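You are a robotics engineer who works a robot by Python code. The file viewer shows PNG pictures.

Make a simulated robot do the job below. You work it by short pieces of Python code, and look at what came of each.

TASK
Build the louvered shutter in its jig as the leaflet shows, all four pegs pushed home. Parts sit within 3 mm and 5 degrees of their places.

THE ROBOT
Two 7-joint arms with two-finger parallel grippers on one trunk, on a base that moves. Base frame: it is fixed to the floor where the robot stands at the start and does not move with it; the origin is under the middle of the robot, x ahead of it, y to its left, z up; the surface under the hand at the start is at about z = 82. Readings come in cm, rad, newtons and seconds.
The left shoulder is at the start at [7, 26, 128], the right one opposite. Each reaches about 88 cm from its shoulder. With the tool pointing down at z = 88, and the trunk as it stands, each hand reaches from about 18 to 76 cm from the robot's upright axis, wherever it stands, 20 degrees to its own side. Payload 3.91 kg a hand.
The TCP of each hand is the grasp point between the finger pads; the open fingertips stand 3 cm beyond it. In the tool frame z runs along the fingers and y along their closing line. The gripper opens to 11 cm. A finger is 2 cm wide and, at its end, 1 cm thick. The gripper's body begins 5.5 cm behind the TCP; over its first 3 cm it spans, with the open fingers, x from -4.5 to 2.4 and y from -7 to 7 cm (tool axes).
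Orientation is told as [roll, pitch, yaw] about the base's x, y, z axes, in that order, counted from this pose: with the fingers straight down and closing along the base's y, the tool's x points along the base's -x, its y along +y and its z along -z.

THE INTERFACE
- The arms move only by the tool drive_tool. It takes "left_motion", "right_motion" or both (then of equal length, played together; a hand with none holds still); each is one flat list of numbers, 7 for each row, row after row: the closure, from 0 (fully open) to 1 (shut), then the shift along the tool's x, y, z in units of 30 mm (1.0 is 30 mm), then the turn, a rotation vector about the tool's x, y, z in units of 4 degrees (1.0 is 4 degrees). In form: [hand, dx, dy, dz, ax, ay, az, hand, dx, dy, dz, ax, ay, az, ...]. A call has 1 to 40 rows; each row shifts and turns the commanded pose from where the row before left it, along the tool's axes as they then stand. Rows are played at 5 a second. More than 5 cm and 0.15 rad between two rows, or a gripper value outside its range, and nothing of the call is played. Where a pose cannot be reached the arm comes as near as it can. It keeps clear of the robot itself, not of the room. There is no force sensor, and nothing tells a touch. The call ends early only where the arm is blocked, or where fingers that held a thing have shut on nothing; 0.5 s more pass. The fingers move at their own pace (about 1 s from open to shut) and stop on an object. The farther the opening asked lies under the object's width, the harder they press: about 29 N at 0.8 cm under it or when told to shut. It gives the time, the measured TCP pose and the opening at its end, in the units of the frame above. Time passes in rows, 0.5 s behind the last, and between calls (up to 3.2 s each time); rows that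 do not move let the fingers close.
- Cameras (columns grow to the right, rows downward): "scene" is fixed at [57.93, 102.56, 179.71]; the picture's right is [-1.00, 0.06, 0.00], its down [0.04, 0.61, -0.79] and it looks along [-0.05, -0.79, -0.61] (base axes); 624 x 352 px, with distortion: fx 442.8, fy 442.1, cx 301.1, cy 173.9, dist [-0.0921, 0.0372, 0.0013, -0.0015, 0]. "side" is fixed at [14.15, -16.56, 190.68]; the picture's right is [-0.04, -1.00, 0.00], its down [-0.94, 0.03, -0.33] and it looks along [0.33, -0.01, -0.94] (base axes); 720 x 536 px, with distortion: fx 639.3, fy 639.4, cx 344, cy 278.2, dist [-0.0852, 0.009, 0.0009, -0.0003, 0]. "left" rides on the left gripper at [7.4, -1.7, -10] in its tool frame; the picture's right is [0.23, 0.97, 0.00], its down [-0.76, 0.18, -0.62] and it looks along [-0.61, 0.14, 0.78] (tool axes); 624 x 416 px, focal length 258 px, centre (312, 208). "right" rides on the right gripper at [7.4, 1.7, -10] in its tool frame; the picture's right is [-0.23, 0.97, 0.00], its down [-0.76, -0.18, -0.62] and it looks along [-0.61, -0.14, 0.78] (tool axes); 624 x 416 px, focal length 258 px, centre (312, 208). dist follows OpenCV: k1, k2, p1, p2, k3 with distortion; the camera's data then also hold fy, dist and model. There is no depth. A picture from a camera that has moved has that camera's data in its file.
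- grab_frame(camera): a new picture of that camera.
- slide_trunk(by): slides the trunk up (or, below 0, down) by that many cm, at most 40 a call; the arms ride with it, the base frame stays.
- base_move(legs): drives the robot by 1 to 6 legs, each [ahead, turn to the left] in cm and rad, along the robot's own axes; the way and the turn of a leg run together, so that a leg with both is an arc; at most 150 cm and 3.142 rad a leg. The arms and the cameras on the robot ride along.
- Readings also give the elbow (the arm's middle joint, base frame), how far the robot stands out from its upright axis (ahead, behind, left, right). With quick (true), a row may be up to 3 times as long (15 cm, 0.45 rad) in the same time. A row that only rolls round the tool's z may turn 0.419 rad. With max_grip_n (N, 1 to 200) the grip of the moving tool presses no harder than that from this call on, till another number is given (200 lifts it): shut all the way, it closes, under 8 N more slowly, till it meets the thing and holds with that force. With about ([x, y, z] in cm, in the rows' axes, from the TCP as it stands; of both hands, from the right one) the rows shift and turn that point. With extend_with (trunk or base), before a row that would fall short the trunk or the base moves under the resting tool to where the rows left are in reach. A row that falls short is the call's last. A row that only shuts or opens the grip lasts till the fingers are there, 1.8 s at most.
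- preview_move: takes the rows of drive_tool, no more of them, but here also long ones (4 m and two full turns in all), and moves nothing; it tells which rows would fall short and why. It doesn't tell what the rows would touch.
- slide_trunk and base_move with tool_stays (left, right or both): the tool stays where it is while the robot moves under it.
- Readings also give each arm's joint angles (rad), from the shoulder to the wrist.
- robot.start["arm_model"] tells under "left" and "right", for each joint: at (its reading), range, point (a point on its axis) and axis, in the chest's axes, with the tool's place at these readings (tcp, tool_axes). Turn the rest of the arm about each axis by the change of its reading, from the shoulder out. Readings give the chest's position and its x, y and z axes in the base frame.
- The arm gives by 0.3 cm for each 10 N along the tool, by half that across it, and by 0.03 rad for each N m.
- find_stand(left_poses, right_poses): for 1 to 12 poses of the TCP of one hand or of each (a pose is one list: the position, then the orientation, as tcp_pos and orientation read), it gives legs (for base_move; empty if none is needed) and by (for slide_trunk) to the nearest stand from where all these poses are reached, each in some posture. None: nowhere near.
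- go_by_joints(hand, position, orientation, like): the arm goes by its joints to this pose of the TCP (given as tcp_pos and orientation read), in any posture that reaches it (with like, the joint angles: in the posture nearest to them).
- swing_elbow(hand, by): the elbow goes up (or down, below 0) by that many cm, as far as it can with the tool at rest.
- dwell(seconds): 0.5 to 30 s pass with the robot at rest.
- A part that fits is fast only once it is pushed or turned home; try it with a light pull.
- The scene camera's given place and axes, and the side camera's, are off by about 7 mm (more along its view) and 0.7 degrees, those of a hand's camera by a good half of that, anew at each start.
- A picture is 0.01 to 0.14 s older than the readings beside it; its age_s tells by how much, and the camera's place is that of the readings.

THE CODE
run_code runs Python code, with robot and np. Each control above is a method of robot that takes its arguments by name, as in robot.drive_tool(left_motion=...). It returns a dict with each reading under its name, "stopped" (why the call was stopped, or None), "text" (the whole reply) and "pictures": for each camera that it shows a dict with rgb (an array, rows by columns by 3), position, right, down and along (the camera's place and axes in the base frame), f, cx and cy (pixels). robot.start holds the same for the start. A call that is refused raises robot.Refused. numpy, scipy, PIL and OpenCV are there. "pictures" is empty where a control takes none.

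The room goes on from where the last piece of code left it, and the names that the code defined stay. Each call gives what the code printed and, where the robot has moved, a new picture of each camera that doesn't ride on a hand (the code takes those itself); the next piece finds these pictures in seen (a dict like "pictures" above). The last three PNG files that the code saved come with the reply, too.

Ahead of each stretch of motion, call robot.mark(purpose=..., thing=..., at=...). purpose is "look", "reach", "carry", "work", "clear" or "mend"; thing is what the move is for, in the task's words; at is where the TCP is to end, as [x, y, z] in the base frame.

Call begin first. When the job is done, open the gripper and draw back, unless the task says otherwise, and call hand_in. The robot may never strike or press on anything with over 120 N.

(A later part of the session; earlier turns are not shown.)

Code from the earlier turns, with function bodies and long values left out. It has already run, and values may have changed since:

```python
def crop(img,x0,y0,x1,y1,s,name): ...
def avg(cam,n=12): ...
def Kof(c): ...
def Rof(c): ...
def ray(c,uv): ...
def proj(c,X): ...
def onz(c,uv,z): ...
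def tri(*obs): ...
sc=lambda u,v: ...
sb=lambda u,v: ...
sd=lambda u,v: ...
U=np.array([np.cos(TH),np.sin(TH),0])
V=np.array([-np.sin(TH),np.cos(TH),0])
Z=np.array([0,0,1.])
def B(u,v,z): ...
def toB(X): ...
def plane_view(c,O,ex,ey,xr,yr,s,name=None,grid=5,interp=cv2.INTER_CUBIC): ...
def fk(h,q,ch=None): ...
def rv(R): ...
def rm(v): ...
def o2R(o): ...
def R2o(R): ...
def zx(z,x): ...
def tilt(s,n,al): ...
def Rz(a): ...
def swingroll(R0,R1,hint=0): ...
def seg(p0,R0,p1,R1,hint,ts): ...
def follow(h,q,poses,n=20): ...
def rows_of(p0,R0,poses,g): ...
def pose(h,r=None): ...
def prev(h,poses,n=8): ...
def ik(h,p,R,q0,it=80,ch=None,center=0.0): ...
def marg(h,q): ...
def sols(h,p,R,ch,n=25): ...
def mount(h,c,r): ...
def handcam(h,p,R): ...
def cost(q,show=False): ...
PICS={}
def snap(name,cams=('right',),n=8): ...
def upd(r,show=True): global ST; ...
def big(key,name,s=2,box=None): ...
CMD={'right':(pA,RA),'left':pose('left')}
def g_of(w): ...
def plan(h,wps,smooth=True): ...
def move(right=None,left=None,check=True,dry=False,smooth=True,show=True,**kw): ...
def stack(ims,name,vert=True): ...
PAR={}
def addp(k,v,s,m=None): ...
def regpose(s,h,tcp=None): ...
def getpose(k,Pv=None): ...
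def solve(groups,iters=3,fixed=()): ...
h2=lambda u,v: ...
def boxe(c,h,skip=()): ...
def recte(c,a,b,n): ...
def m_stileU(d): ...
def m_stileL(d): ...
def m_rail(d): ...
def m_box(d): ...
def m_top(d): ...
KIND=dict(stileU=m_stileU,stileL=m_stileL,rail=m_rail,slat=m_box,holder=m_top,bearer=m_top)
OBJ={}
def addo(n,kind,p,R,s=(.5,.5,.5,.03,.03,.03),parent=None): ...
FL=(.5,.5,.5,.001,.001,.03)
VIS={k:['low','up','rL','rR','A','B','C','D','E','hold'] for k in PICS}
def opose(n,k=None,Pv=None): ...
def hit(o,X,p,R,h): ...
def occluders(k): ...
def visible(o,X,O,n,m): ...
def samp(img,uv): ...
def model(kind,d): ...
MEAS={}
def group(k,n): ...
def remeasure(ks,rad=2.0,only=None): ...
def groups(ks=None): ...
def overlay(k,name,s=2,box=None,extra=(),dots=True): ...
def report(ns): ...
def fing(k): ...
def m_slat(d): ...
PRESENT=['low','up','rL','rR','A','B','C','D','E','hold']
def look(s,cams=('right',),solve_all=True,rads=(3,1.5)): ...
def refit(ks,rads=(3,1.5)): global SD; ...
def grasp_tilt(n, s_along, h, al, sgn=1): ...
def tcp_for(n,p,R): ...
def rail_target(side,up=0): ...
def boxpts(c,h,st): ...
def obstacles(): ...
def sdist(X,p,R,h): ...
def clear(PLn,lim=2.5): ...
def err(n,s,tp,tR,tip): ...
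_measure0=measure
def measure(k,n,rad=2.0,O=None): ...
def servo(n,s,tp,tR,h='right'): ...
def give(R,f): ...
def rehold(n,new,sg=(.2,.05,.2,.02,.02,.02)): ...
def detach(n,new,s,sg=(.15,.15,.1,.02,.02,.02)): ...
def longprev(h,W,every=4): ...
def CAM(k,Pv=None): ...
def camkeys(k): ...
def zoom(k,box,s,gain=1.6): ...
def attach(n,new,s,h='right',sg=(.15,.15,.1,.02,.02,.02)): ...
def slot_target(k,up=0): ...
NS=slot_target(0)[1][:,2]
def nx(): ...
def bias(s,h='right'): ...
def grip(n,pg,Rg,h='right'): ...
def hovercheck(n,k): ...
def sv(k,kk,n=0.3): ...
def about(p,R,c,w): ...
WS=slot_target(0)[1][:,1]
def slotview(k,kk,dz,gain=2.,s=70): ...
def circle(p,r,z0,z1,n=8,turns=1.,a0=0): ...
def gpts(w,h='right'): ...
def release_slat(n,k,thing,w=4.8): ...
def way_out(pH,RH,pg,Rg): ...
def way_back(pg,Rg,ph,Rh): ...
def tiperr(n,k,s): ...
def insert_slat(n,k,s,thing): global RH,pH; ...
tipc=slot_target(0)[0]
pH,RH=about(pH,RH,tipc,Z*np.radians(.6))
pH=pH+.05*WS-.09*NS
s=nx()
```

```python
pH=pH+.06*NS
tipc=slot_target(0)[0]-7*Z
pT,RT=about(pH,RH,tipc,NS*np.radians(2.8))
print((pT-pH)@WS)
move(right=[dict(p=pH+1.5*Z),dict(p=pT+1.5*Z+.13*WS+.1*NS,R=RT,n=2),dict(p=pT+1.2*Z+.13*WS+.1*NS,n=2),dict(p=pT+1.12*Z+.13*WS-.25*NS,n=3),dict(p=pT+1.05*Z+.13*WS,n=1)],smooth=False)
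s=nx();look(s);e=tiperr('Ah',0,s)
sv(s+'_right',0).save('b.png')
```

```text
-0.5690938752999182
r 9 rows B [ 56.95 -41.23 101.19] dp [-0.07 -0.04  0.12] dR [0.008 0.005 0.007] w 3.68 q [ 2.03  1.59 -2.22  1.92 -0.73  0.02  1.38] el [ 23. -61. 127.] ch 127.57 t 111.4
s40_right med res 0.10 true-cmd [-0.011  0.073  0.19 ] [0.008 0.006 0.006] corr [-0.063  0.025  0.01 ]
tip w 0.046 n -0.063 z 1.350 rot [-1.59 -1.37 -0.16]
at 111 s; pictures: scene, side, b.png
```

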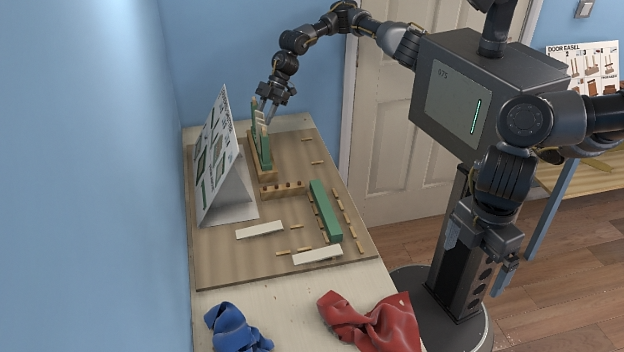

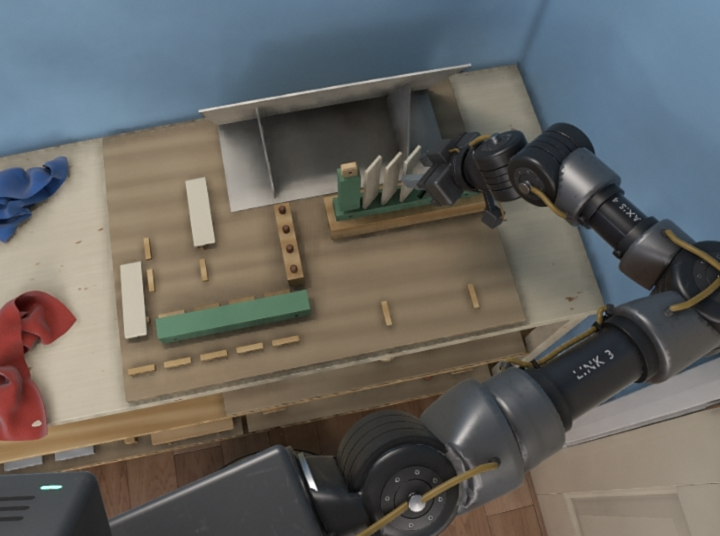

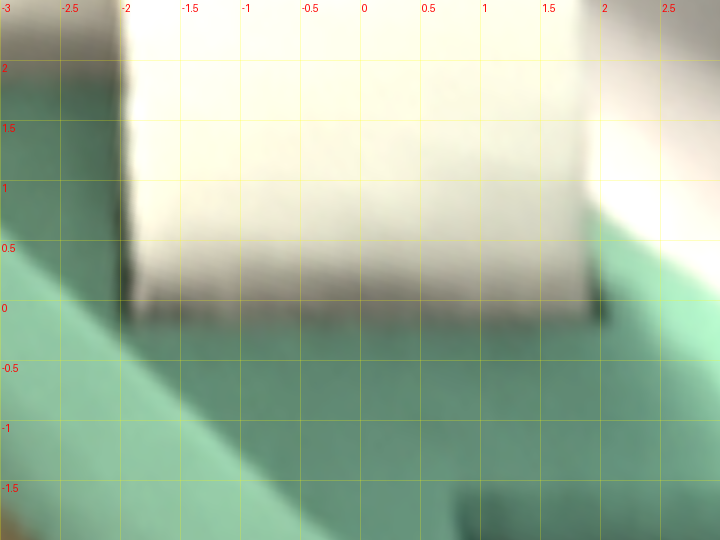

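```python
move(right=[dict(p=pT+1.0*Z-.15*WS,n=3)],smooth=False)
s=nx();look(s);e=tiperr('Ah',0,s)
```

```text
r 3 rows B [ 56.73 -41.1  101.18] dp [-0.11 -0.12  0.16] dR [0.005 0.001 0.004] w 3.68 q [ 2.03  1.6  -2.22  1.93 -0.73  0.    1.38] el [ 22. -60. 126.] ch 127.62 t 112.2
s41_right med res 0.11 true-cmd [ 0.053 -0.074  0.143] [0.004 0.002 0.004] corr [ 0.031 -0.049  0.023]
tip w -0.009 n -0.021 z 1.253 rot [-1.82 -1.59 -0.29]
at 112 s; pictures: scene, side
```

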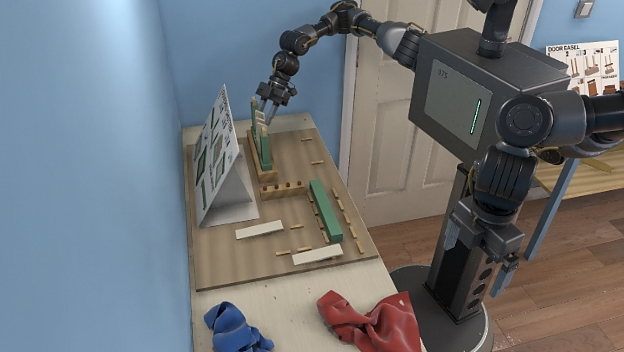

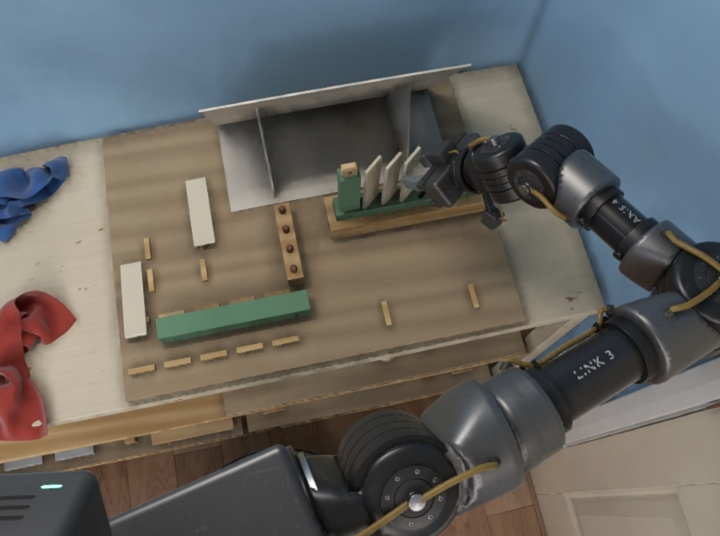

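```python
p2,R2=about(pH,RH,tipc,NS*np.radians(1.2))
move(right=[dict(p=pT+1.05*Z-.4*WS,n=1),dict(p=p2+1.0*Z-.5*WS,R=R2,n=3)],smooth=False)
s=nx();look(s);e=tiperr('Ah',0,s)
```

```text
r 4 rows B [ 56.77 -41.05 101.08] dp [-0.05 -0.09  0.05] dR [-0.012 -0.014 -0.004] w 3.68 q [ 2.03  1.6  -2.22  1.93 -0.73  0.    1.39] el [ 23. -61. 127.] ch 127.62 t 113.4
s42_right med res 0.16 true-cmd [ 0.007 -0.11   0.108] [-0.011 -0.013 -0.002] corr [ 0.002 -0.07   0.011]
tip w -0.094 n 0.014 z 1.231 rot [-1.46 -1.43 -0.64]
at 113 s; pictures: scene, side
```

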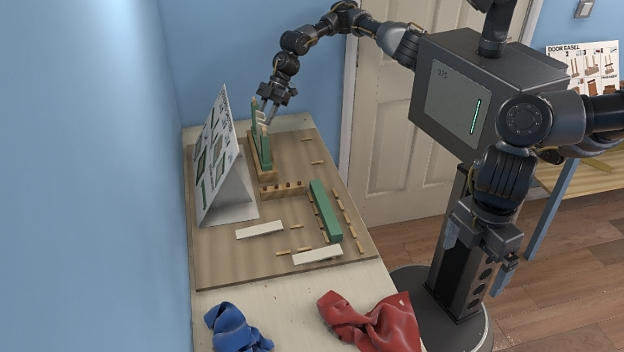

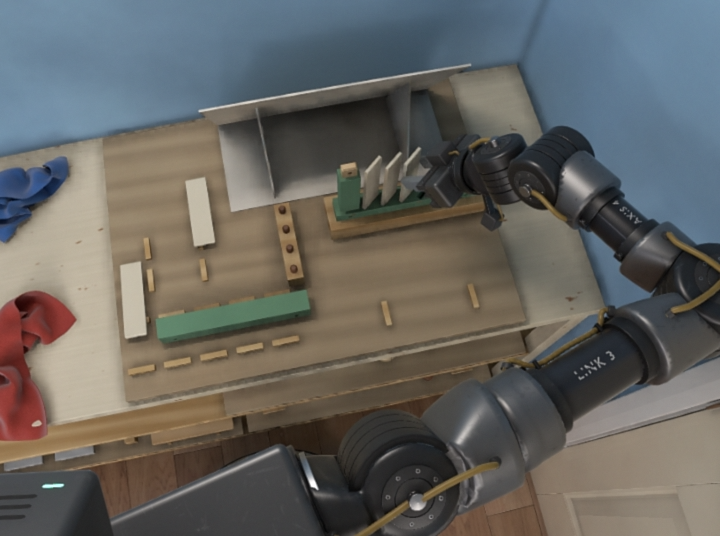

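```python
def resid(k): print(k,{n:round(float(np.median(np.abs(group(k,n)[1](PAR)))),2) for n in VIS[k] if len(MEAS[k,n][0])>5})
resid('s41_right');resid(s+'_right')
move(right=[dict(p=pH+.8*Z-.25*WS,R=RH,n=4)],smooth=False)
s=nx();look(s);e=tiperr('Ah',0,s);resid(s+'_right')
stack([sv('s42_right',0),sv(s+'_right',0)],'b.png',False);overlay(s+'_right','a.png',2.4,(0,0,624,300));
```

```text
s41_right {'low': 0.19, 'B': 0.04, 'C': 0.08, 'hold': 0.07, 'rLs': 0.06, 'rRs': 0.15, 'Es': 0.06, 'Ds': 0.1, 'Ah': 0.13}
s42_right {'low': 0.27, 'B': 0.04, 'C': 0.14, 'hold': 0.14, 'rLs': 0.13, 'rRs': 0.17, 'Es': 0.07, 'Ds': 0.08, 'Ah': 0.42}
r 4 rows B [ 56.96 -41.46 100.92] dp [-0.18 -0.12  0.09] dR [-0.002 -0.002  0.001] w 3.68 q [ 2.02  1.59 -2.22  1.89 -0.72  0.05  1.4 ] el [ 23. -61. 127.] ch 127.61 t 114.6
s43_right med res 0.14 true-cmd [-0.029 -0.035  0.064] [-0.003 -0.001  0.002] corr [-0.057 -0.015  0.081]
tip w -0.097 n 0.042 z 0.970 rot [-0.08  0.08 -0.45]
s43_right {'low': 0.25, 'B': 0.04, 'C': 0.13, 'hold': 0.14, 'rLs': 0.14, 'rRs': 0.12, 'Es': 0.08, 'Ds': 0.12, 'Ah': 0.41}
at 115 s; pictures: scene, side, b.png, a.png
```

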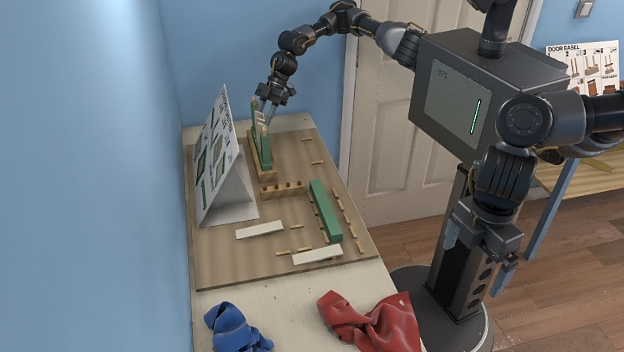

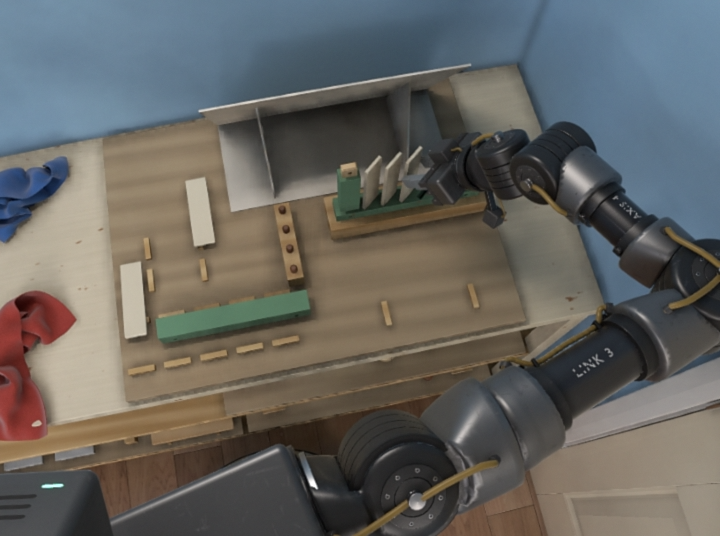

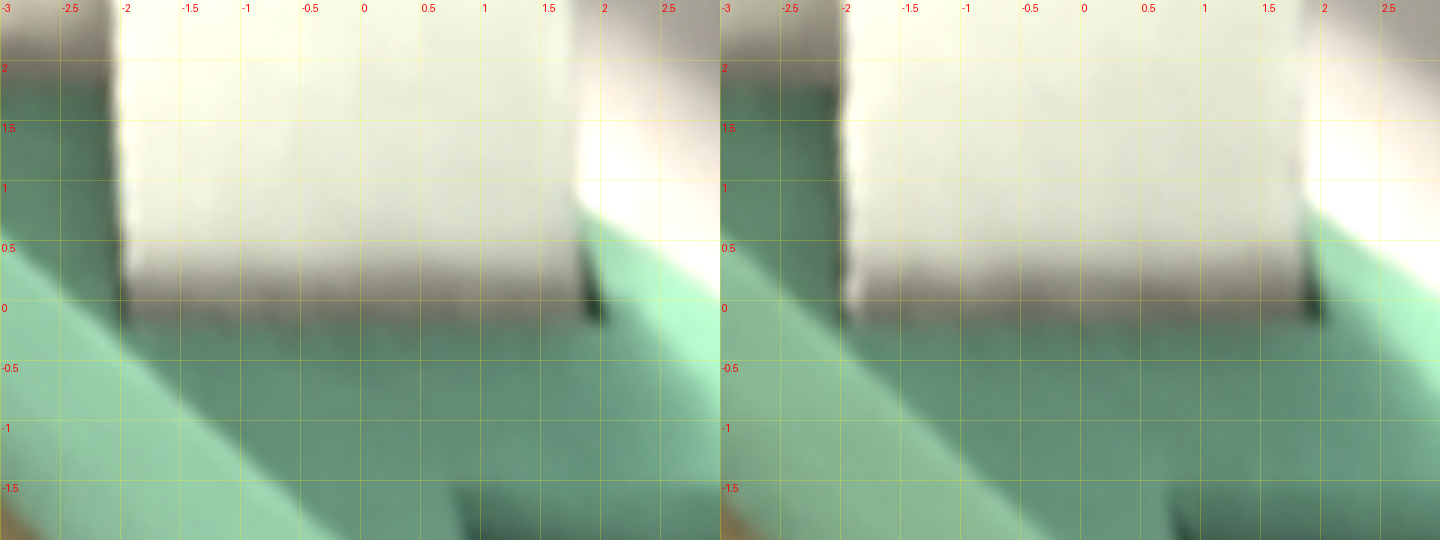

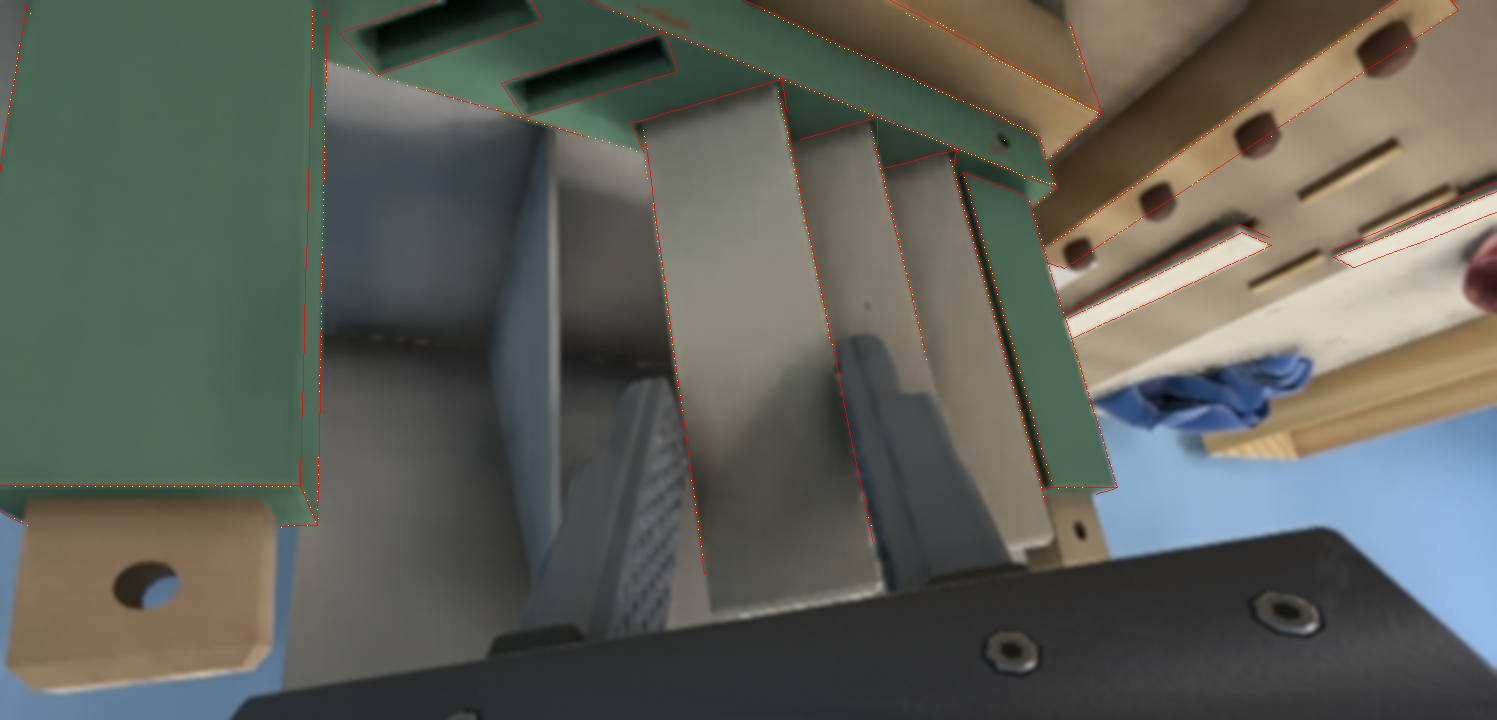

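```python
for k in('s42','s43'):VIS[k+'_right'].remove('Ah')
robot.mark(purpose='work',thing='third slat',at=pH.tolist())
pH=pH-.1*WS
move(right=[dict(p=pH,v=.3),dict(p=pH+give(RH,-12*Z),v=.2)])
s=nx();look(s,solve_all=False);VIS[s+'_right'].remove('Ah');refit([s+'_right']);e=tiperr('Ah',0,s);assert e[2]<.22
release_slat('A',0,'third slat')
pg,Rg=grasp_tilt('B',-3.8,-.7,55);W,Ra=way_out(pH,RH,pg,Rg)
W[1]['p']=B(55,-20,110);W[2]['p']=pg+8*Z
clear(move(right=W+[dict(p=pg)],dry=True),3)
```

```text
r 6 rows B [ 57.22 -41.29  99.92] dp [-0.08  0.11  0.18] dR [ 0.004 -0.003  0.002] w 3.68 q [ 1.99  1.57 -2.24  1.87 -0.67  0.06  1.39] el [ 23. -60. 127.] ch 127.57 t 116.2
s44_right med res 0.16 true-cmd [-0.004  0.029  0.29 ] [0.003 0.001 0.003] corr [-0.027 -0.126 -0.017]
tip w -0.045 n -0.140 z 0.106 rot [ 0.28  0.16 -0.34]
r 2 rows B [ 57.21 -41.47 100.04] dp [-0.02 -0.02  0.01] dR [ 0.004 -0.003  0.002] w 4.78 q [ 1.99  1.58 -2.24  1.87 -0.68  0.06  1.38] el [ 23. -60. 127.] ch 127.57 t 117.0
29 rows; every row is in reach
right clear {('fing', 'rRs'): (2.74, 0), ('fing', 'Ds'): (2.0, 0), ('fing', 'As'): (0.43, 0), ('body', 'rRs'): (1.76, 0), ('fing', 'B'): (0.5, 28), ('fing', 'board'): (0.45, 28), ('fing', 'bearer'): (1.22, 28), ('body', 'bearer'): (2.33, 28)}
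at 117 s; pictures: scene, side
```

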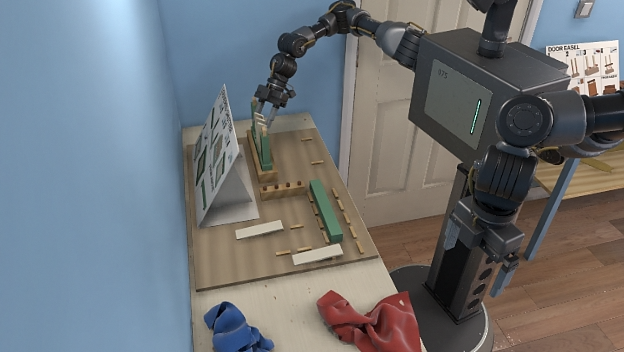

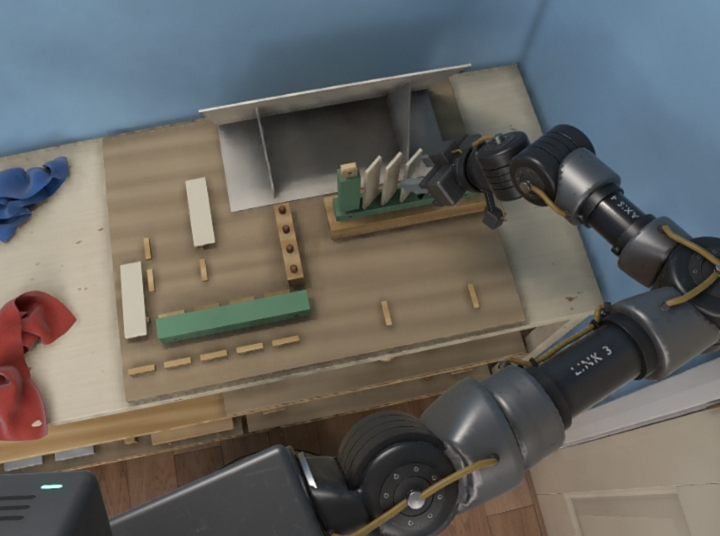

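```python
for k in range(33,44):
    if k not in(38,): VIS['s%d_right'%k]=[]
for k in(25,26,27): VIS['s%d_right'%k]=[]
robot.mark(purpose='reach',thing='fourth slat',at=pg.tolist())
move(right=W)
s=nx();look(s,('right','side'),solve_all=False);VIS[s+'_side']=['rRs','Es','Ds','As'];refit([s+'_right']);report(['B']);resid(s+'_right')
overlay(s+'_side','b.png',7,(320,125,500,235))
pg,Rg=grip('B',*grasp_tilt('B',-3.8,-.7,55))
ph,Rh=tcp_for('Bh',*slot_target(-1,2.1));tipc=slot_target(-1)[0]-7*Z
ph,Rh=about(ph,Rh,tipc+2.1*Z,NS*np.radians(2.5))
W=way_back(pg,Rg,ph,Rh);W[1]['p']=B(53.5,-14,117)
clear(move(right=W+[dict(zip('pR',tcp_for('Bh',*slot_target(-1,0))))],dry=True),3.5)
```

```text
r 28 rows B [60.12 -3.13 89.05] dp [-0.22 -0.08  0.18] dR [-0.001  0.    -0.003] w 4.78 q [ 1.52  0.12 -2.27  1.75 -1.2  -1.01  0.43] el [ 50. -18. 124.] ch 127.54 t 123.1
s45_right med res 0.10 true-cmd [-0.107  0.033  0.1  ] [-0.001  0.    -0.003] corr [ 0.025 -0.062  0.092]
B [65.859 -2.999 84.388] x [ 0.997  0.011 -0.078] z [ 0.078 -0.004  0.997] sd [0.019 0.017 0.019]
s45_right {'B': 0.1, 'hold': 0.09}
r 4 rows B [60.34 -3.1  86.76] dp [-0.1 -0.   0.2] dR [-0.001  0.002  0.001] w 4.78 q [ 1.42  0.18 -2.19  1.7  -1.13 -1.09  0.24] el [ 50. -20. 121.] ch 127.55 t 124.1
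r 1 rows B [60.36 -3.05 86.78] dp [-0.08  0.05  0.22] dR [-0.001  0.002  0.001] w 3.69 q [ 1.43  0.18 -2.2   1.69 -1.12 -1.09  0.24] el [ 50. -20. 120.] ch 127.55 t 125.1
s46_right med res 0.05 true-cmd [-0.089  0.097  0.19 ] [-0.001  0.003  0.001] corr [ 0.011 -0.008  0.013]
[ 0.077  0.058  0.032 -0.002 -0.002 -0.004]
32 rows; every row is in reach
right clear {('fing', 'board'): (1.18, 0), ('fing', 'bearer'): (0.73, 0), ('body', 'bearer'): (3.05, 0), ('part', 'board'): (0.76, 0), ('part', 'bearer'): (0.66, 0), ('part', 'rLs'): (2.67, 17), ('part', 'Es'): (3.14, 18), ('part', 'Ds'): (3.23, 19), ('part', 'As'): (1.6, 31), ('fing', 'rRs'): (0.79, 31), ('fing', 'As'): (1.22, 31), ('part', 'low'): (-1.01, 31), ('body', 'rRs'): (1.67, 31)}
at 125 s; pictures: scene, side, b.png
```

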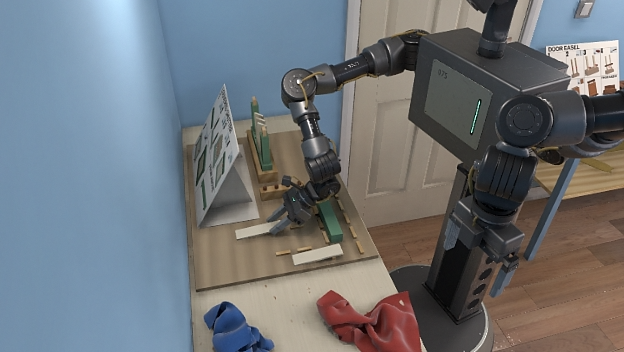

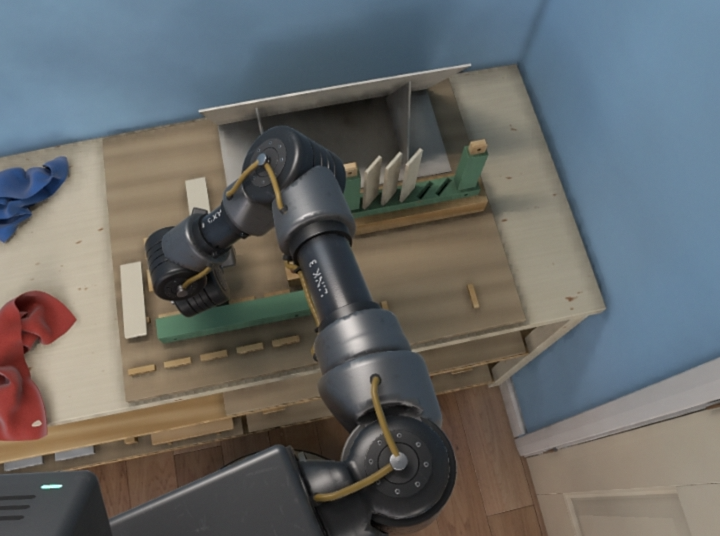

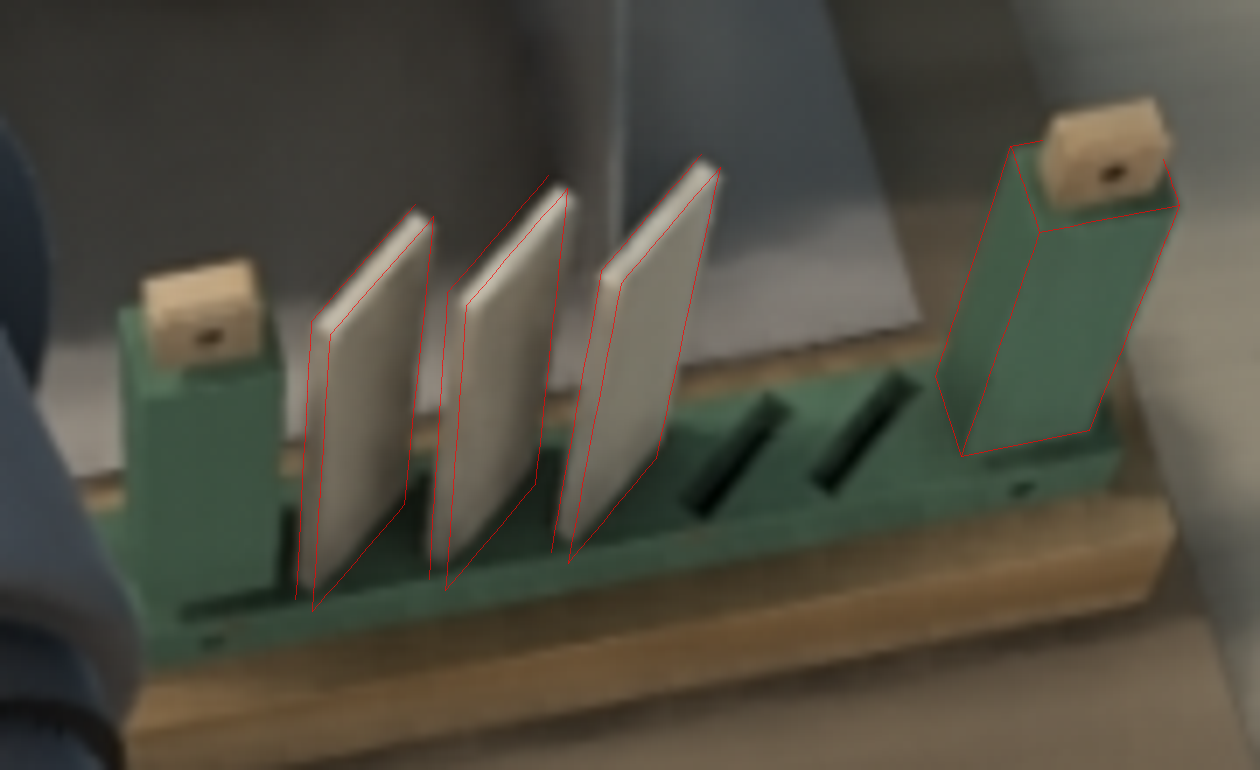

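```python
p,R=opose('low');d=PAR['d_stileL'];KIND['jig']=m_top;addp('d_jig',d[10:13],.1);addo('jig','jig',p-d[2]*Z,R,FL);C0=p.copy()
PRESENT.append('jig')
for k in VIS:
    if 'low' in VIS[k]: VIS[k].append('jig')
addp('a_0',np.zeros(3),1e-5)
def akey(k):
    i=int(k.split('_')[0][1:]);key='a_%d'%(i if i>24 else 0)
    if key not in PAR: addp(key,PAR[ACUR[0]] if i>45 else np.zeros(3),[.06,.06,.004])
    return key
ACUR=['a_0']
def inasm(n): return n=='low' or n.endswith('s')
def opose(n,k=None,Pv=None):
    p,R=getpose('o_'+n,Pv);par=OBJ[n][1]
    if par and k:
        p0,R0_=getpose('t_'+k.split('_')[0]+'_'+par,Pv);return p0+R0_@p,R0_@R
    if inasm(n):
        a=(Pv or PAR)[akey(k) if k else ACUR[0]];D=Rz(a[2]);return C0+D@(p-C0)+a[0]*U+a[1]*V,D@R
    return p,R
def measure(k,n,rad=2.0,O=None):
    M,HM=_measure0(k,n,rad,O)
    if OBJ[n][0]=='stileL': M=M[(M[:,0]<12)|((M[:,0]>=20)&(M[:,0]<28))]
    if n in('rLs','rRs'): HM=HM[:0]
    return M,HM
_m_stileL=m_stileL
def m_stileL(d):
    E,Bx,H_=_m_stileL(d);return E,[([0,0,-1.7],[d[0]/2,d[1]/2,1.7])],H_
KIND['stileL']=m_stileL
_group0=group
def group(k,n):
    ks,f,w=_group0(k,n);return (ks+([akey(k)] if inasm(n) else []),f,w)
for k in('s30_side','s45_side'): VIS[k]=['low','jig','rRs','rLs']+(['Es','Ds'] if k=='s30_side' else ['Es','Ds','As'])
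for k in range(33,44): VIS['s%d_right'%k]=['low','jig','hold','rLs','rRs','B','C']+(['Ah'] if k<42 else [])
for _ in range(2): remeasure([k for k in PICS if k!='s20_side'],2);SD=solve(groups(),2)
for i in range(28,46):
    if 'a_%d'%i in SD: print(i,PAR['a_%d'%i],SD['a_%d'%i])
ACUR[0]='a_45'
for k in range(33,44): VIS['s%d_right'%k]=[]
_refit0=refit
def refit(ks,rads=(3,1.5)):
    _refit0(ks,rads);a=akey(ks[0])
    if a in SD and SD[a][:2].max()<.045: ACUR[0]=a;print('asm',PAR[a])
ph,Rh=tcp_for('Bh',*slot_target(-1,2.1));tipc=slot_target(-1)[0]-7*Z
ph,Rh=about(ph,Rh,tipc+2.1*Z,NS*np.radians(2.5))
W=way_back(pg,Rg,ph,Rh);W[1]['p']=B(53.5,-14,117)
robot.mark(purpose='carry',thing='fourth slat',at=(ph-2.1*Z).tolist())
move(right=W)
s=hovercheck('Bh',-1);tiperr('Bh',-1,s);sv(s+'_right',-1).save('b.png')
```

```text
28 [ 0.02  -0.013  0.   ] [0.011 0.014 0.001]
29 [ 0.02  -0.018 -0.   ] [0.01  0.016 0.001]
30 [ 0.029 -0.029  0.001] [0.011 0.01  0.001]
32 [ 0.032 -0.02   0.   ] [0.011 0.016 0.001]
33 [ 0.039 -0.025  0.001] [0.012 0.016 0.001]
34 [ 0.032 -0.026  0.   ] [0.012 0.016 0.001]
35 [ 0.046 -0.034  0.002] [0.012 0.016 0.001]
36 [-0.008 -0.008  0.001] [0.012 0.016 0.001]
37 [-0.016  0.006  0.001] [0.012 0.016 0.001]
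38 [-0.039  0.011  0.   ] [0.011 0.016 0.001]
39 [-0.034  0.03  -0.   ] [0.012 0.016 0.001]
40 [-0.019 -0.01   0.001] [0.012 0.016 0.001]
41 [-0.023  0.01   0.   ] [0.012 0.016 0.001]
42 [-0.083  0.028  0.001] [0.012 0.016 0.001]
43 [-0.082  0.031  0.   ] [0.012 0.017 0.001]
44 [-0.071  0.036  0.002] [0.012 0.017 0.001]
45 [-0.074  0.012  0.002] [0.011 0.01  0.001]
r 31 rows B [ 57.03 -44.04 103.29] dp [-0.15 -0.11  0.08] dR [-0.001  0.002  0.002] w 3.69 q [ 2.19  1.61 -2.26  1.86 -0.91  0.06  1.34] el [ 23. -61. 127.] ch 127.57 t 131.9
s47_right med res 0.11 true-cmd [-0.056 -0.023  0.153] [-0.002  0.002  0.002] corr [-0.01   0.01   0.017]
s47_scene med res 0.17 
asm [-0.074  0.026  0.001]
centre err [-0.287  0.184  2.29 ] tip err [-0.116 -0.067  2.297] rot err deg [-2.039 -1.379  0.24 ]
part res [0.102 0.242] 118
tip w -0.026 n 0.132 z 2.297 rot [-2.04 -1.38  0.24]
at 132 s; pictures: scene, side, a.png, b.png
```

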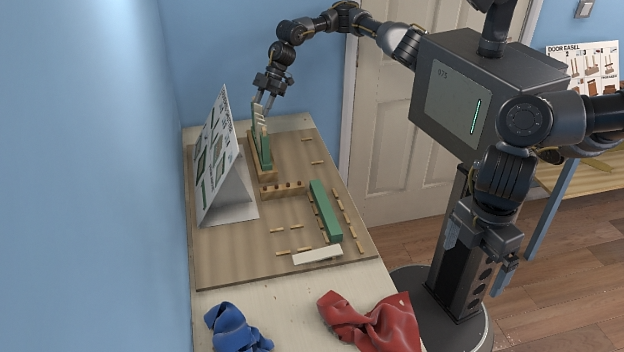

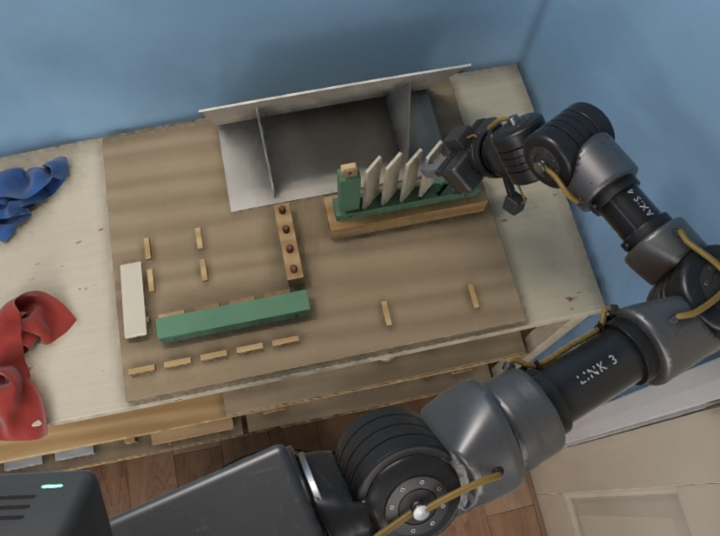

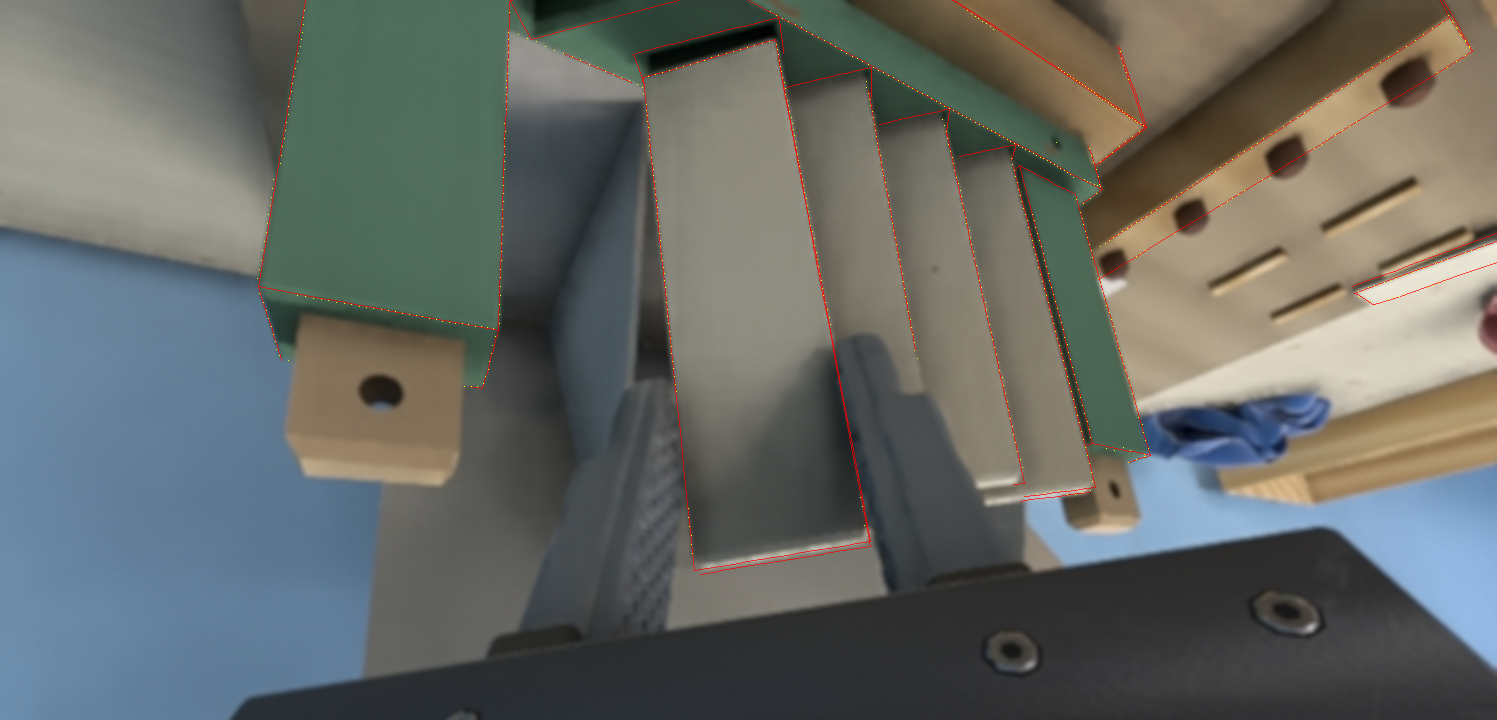

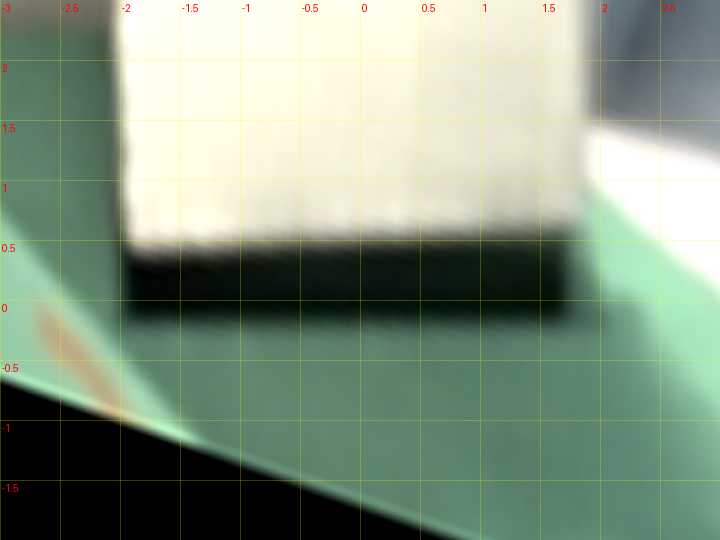

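```python
def insert_slat(n,k,s,thing):
    global pH,RH
    pH,RH=servo(n,s,*slot_target(k,.08));tipc=slot_target(k)[0]-7*Z
    pH,RH=about(pH,RH,tipc,-Z*np.radians(.25))
    pT,RT=about(pH,RH,tipc,NS*np.radians(2.5));p2,R2=about(pH,RH,tipc,NS*np.radians(1.2))
    move(right=[dict(p=pT+1.75*Z+.05*WS,R=RT),dict(p=pT+1.15*Z+.05*WS,v=.25),dict(p=p2+1.0*Z-.35*WS,R=R2,n=3),dict(p=pH+.75*Z-.15*WS,R=RH,n=3)],smooth=False)
    s=nx();look(s,solve_all=False);VIS[s+'_right'].remove(n);refit([s+'_right']);e=tiperr(n,k,s)
    overlay(s+'_right','a.png',2.4,(0,0,624,300))
    assert e[2]<1.1
    robot.mark(purpose='work',thing=thing,at=pH.tolist())
    move(right=[dict(p=pH,v=.3),dict(p=pH+give(RH,-12*Z),v=.2)])
    s=nx();look(s,solve_all=False);VIS[s+'_right'].remove(n);refit([s+'_right']);e=tiperr(n,k,s);assert e[2]<.22
insert_slat('Bh',-1,s,'fourth slat')
```

```text
r 10 rows B [ 57.28 -44.1  101.87] dp [-0.21  0.08  0.12] dR [-0.005 -0.005  0.001] w 3.69 q [ 2.15  1.6  -2.28  1.82 -0.84  0.09  1.34] el [ 23. -61. 127.] ch 127.57 t 134.1
s48_right med res 0.11 true-cmd [-0.105 -0.032  0.114] [-0.005 -0.005 -0.001] corr [ 0.008 -0.066 -0.057]
asm [-0.084  0.052  0.   ]
tip w -0.047 n 0.002 z 0.799 rot [-0.19 -0.44 -0.39]
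r 6 rows B [ 57.54 -44.24 101.11] dp [-0.11  0.01  0.41] dR [ 0.001 -0.001  0.   ] w 3.69 q [ 2.13  1.58 -2.3   1.8  -0.8   0.11  1.33] el [ 23. -60. 127.] ch 127.58 t 135.6
s49_right med res 0.11 true-cmd [-0.122  0.012  0.504] [ 0.001 -0.001  0.002] corr [-0.013  0.015 -0.046]
asm [-0.089  0.045  0.   ]
tip w -0.040 n -0.116 z 0.142 rot [ 0.14 -0.21 -0.19]
at 136 s; pictures: scene, side, a.png
```

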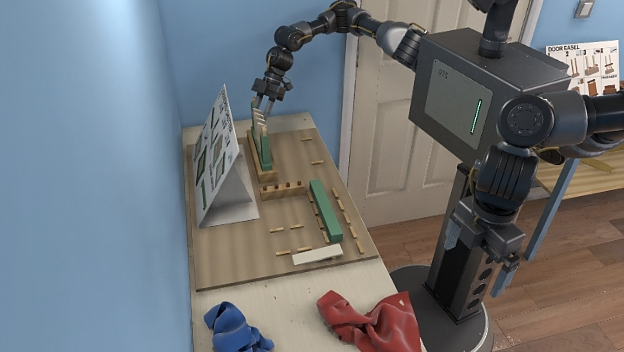

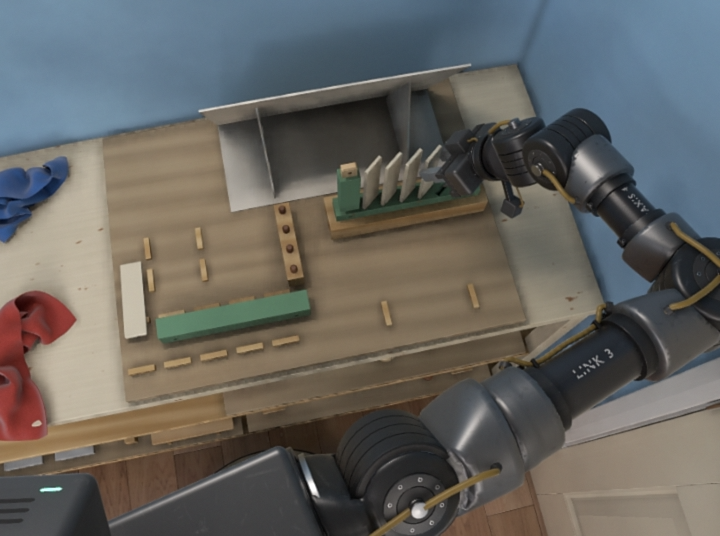

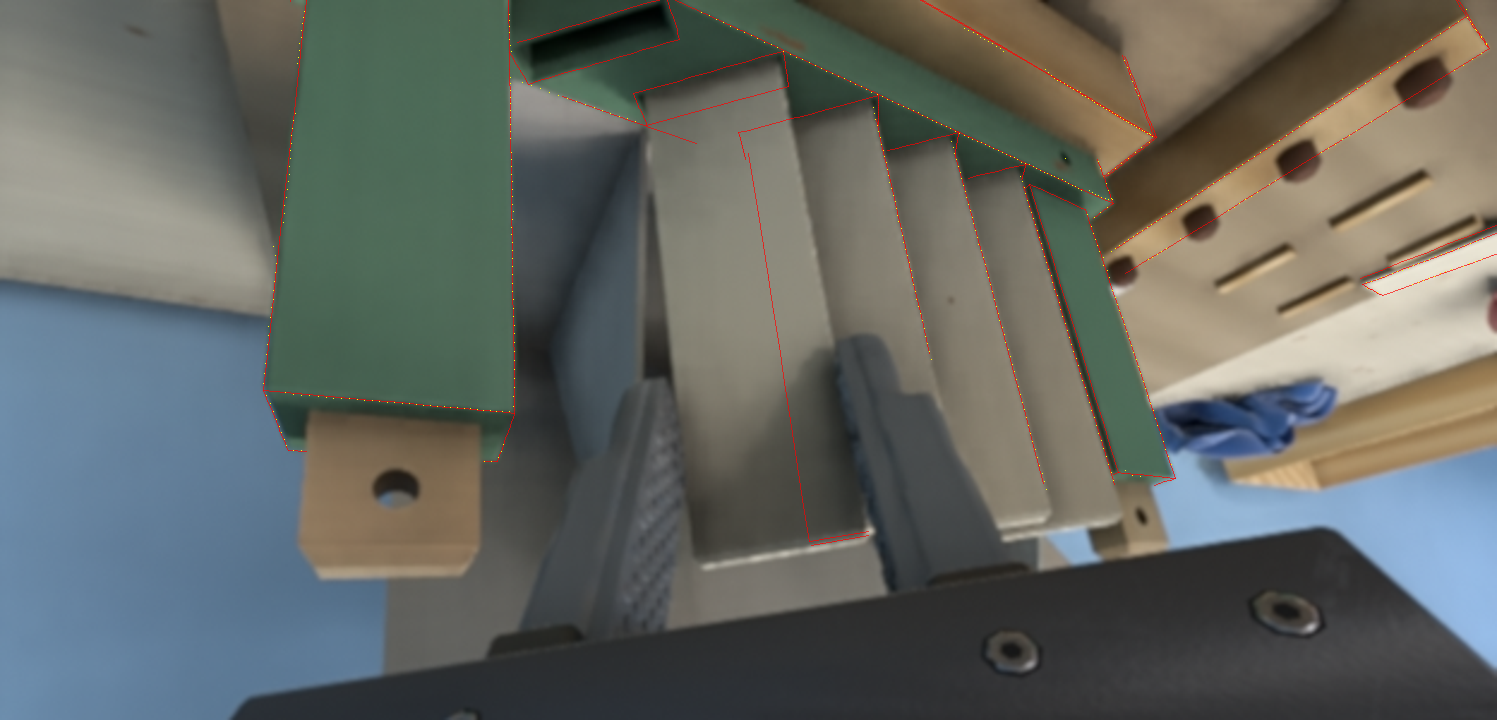

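```python
for k in('s48_right','s49_right'): VIS[k]=[]
for k in('s44_right','s29_right','s20_right','s24_right'): VIS[k]=[]
release_slat('B',-1,'fourth slat',4.5)
report(['C']);print(PAR['m_left'],SD['m_left'])
pC,RC=opose('C')
RL=zx(-RC[:,2],-RC[:,0]);pL=pC-0.8*RC[:,0]-.55*RC[:,2]-3*RL[:,2];print(toB(pL))
CMD['left']=pose('left')
def handover(c,yaw,inc):
    d=Rz(np.radians(yaw))@U;top=d*np.cos(np.radians(inc))+Z*np.sin(np.radians(inc));Rs=zx(Z-top*(Z@top),top)
    D=Rs@RC.T;out=[(c+D@(pL-pC),D@RL)]
    for sg in(1,-1):
        Rr=zx(-top,sg*Rs[:,1]);out.append((c+top*(7.07-1.5+3),Rr))
    return out
HO=handover(B(47,-4,102),-90,40)
WL=[dict(p=pL+7*Z,R=RL,g=g_of(5.2)),dict(p=pL),dict(p=pL+6*Z),dict(p=HO[0][0],R=HO[0][1],roll=90)]
longprev('left',WL)
R5=zx(-Z,WS);p5=slot_target(-2)[0]+Z*(7.07-1.5+3)
for p_,R_ in HO[1:]:
    print(toB(R_[:,0]))
    longprev('right',[dict(p=pH+8.5*Z+NS),dict(p=p_-5*R_[:,2],R=R_),dict(p=p_),dict(p=p5+16*Z,R=R5),dict(p=p5)],5)
```

```text
r 2 rows B [ 57.58 -44.35 101.06] dp [-0.   -0.05  0.06] dR [ 0.003 -0.001  0.002] w 4.47 q [ 2.13  1.59 -2.29  1.8  -0.8   0.11  1.33] el [ 23. -61. 127.] ch 127.47 t 136.5
C [51.418 10.704 84.483] x [ 0.996  0.001 -0.093] z [ 0.093 -0.003  0.996] sd [0.023 0.024 0.023]
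[-0.233 -0.142 -0.063 -0.003 -0.001  0.001] [0.189 0.186 0.234 0.004 0.004 0.002]
[50.849 10.696 86.997]
31 rows left hand would fall short: row 7, 8, 9, 10, 11, 12, 13, 14, 15 (row 7: joint 1, 2 at its end (1 is at the shoulder); short by 3.7 cm and 0.017 rad; another posture of the arm reaches the last pose; with extend_with the robot looks for a place from which the rows are in reach)
0 [ 35.  48. 120.] [-0.48  2.39  0.56  2.03 -1.14  0.59  2.58] 0.0 [ 11.  54. 152.]
4 [ 40.  36. 112.] [-0.89  2.56  0.91  2.06 -1.1   0.4   2.88] 0.0 [ 24.  51. 147.]
8 [ 45.  24. 103.] [-1.15  2.57  1.05  2.06 -0.93  0.18  2.91] 0.352 [ 28.  51. 140.]
12 [50. 12. 95.] [-1.15  2.57  0.98  2.21 -0.68 -0.13  2.91] 0.961 [ 28.  52. 139.]
16 [51. 11. 91.] [-1.15  2.57  0.9   2.15 -0.59 -0.05  2.82] 1.101 [ 28.  52. 139.]
20 [50.  7. 96.] [-1.15  2.57  1.    2.19 -0.59 -0.04  2.51] 0.994 [ 28.  52. 139.]
24 [49.  3. 99.] [-1.15  2.57  1.05  2.21 -0.51  0.01  2.11] 0.939 [ 28.  51. 140.]
28 [ 47.  -0. 102.] [-1.15  2.57  1.07  2.22 -0.4   0.04  1.68] 0.919 [ 28.  51. 140.]
30 [ 47.  -2. 103.] [-1.15  2.57  1.09  2.22 -0.36  0.05  1.52] 0.921 [ 28.  51. 140.]
[ 1.  0. -0.]
37 rows right hand would fall short: row 32 (row 32: joint 3, 5 at its end (1 is at the shoulder); short by 0.5 cm and 0.017 rad; another posture of the arm reaches the last pose; with extend_with the robot looks for a place from which the rows are in reach)
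0 [ 57. -44. 102.] [ 2.06  1.59 -2.17  1.81 -0.87  0.11  1.34] 0.0 [ 23. -60. 127.]
5 [ 55. -40. 110.] [ 2.16  1.59 -1.99  1.93 -1.11  0.2   1.15] 0.0 [ 23. -60. 128.]
10 [ 52. -31. 110.] [ 2.13  1.51 -2.02  2.09 -0.98  0.28  0.71] 0.0 [ 25. -60. 129.]
15 [ 50. -22. 110.] [ 2.05  1.39 -2.05  2.21 -0.77  0.3   0.24] 0.0 [ 29. -58. 131.]
20 [ 47. -13. 110.] [ 1.93  1.2  -2.05  2.27 -0.53  0.25 -0.21] 0.0 [ 35. -54. 132.]
25 [ 51. -23. 112.] [ 2.16  1.21 -2.09  2.08 -0.97  0.44 -0.05] 0.0 [ 34. -54. 135.]
30 [ 57. -41. 118.] [ 2.48  1.02 -2.43  1.57 -1.47  0.54 -0.22] 0.0 [ 34. -51. 143.]
35 [ 59. -46. 106.] [ 2.15  1.1  -2.33  1.48 -1.36  0.27 -0.18] 0.0 [ 36. -52. 136.]
36 [ 59. -46. 104.] [ 2.09  1.11 -2.3   1.48 -1.33  0.24 -0.17] 0.0 [ 36. -52. 135.]
[-1. -0.  0.]
37 rows every row is in reach
0 [ 57. -44. 102.] [ 2.06  1.59 -2.17  1.81 -0.87  0.11  1.34] 0.0 [ 23. -60. 127.]
5 [ 54. -36. 110.] [ 2.16  1.56 -2.02  2.01 -1.07  0.24  1.83] 0.0 [ 24. -60. 128.]
10 [ 49. -19. 111.] [ 2.02  1.33 -2.05  2.24 -0.69  0.3   2.7 ] 0.0 [ 31. -57. 131.]
15 [ 48. -14. 109.] [ 1.91  1.16 -2.04  2.23 -0.59  0.23  2.74] 0.0 [ 36. -53. 132.]
20 [ 51. -24. 112.] [ 2.16  1.21 -2.07  2.07 -0.99  0.45  1.96] 0.0 [ 34. -55. 135.]
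25 [ 55. -33. 115.] [ 2.41  1.13 -2.28  1.82 -1.3   0.54  1.02] 0.0 [ 33. -53. 140.]
30 [ 58. -43. 119.] [ 2.51  0.97 -2.53  1.49 -1.47  0.55  0.02] 0.0 [ 34. -50. 145.]
35 [ 59. -46. 106.] [ 2.15  1.1  -2.33  1.48 -1.36  0.27 -0.18] 0.0 [ 36. -52. 136.]
36 [ 59. -46. 104.] [ 2.09  1.11 -2.3   1.48 -1.33  0.24 -0.17] 0.0 [ 36. -52. 135.]
at 137 s; pictures: scene, side
```

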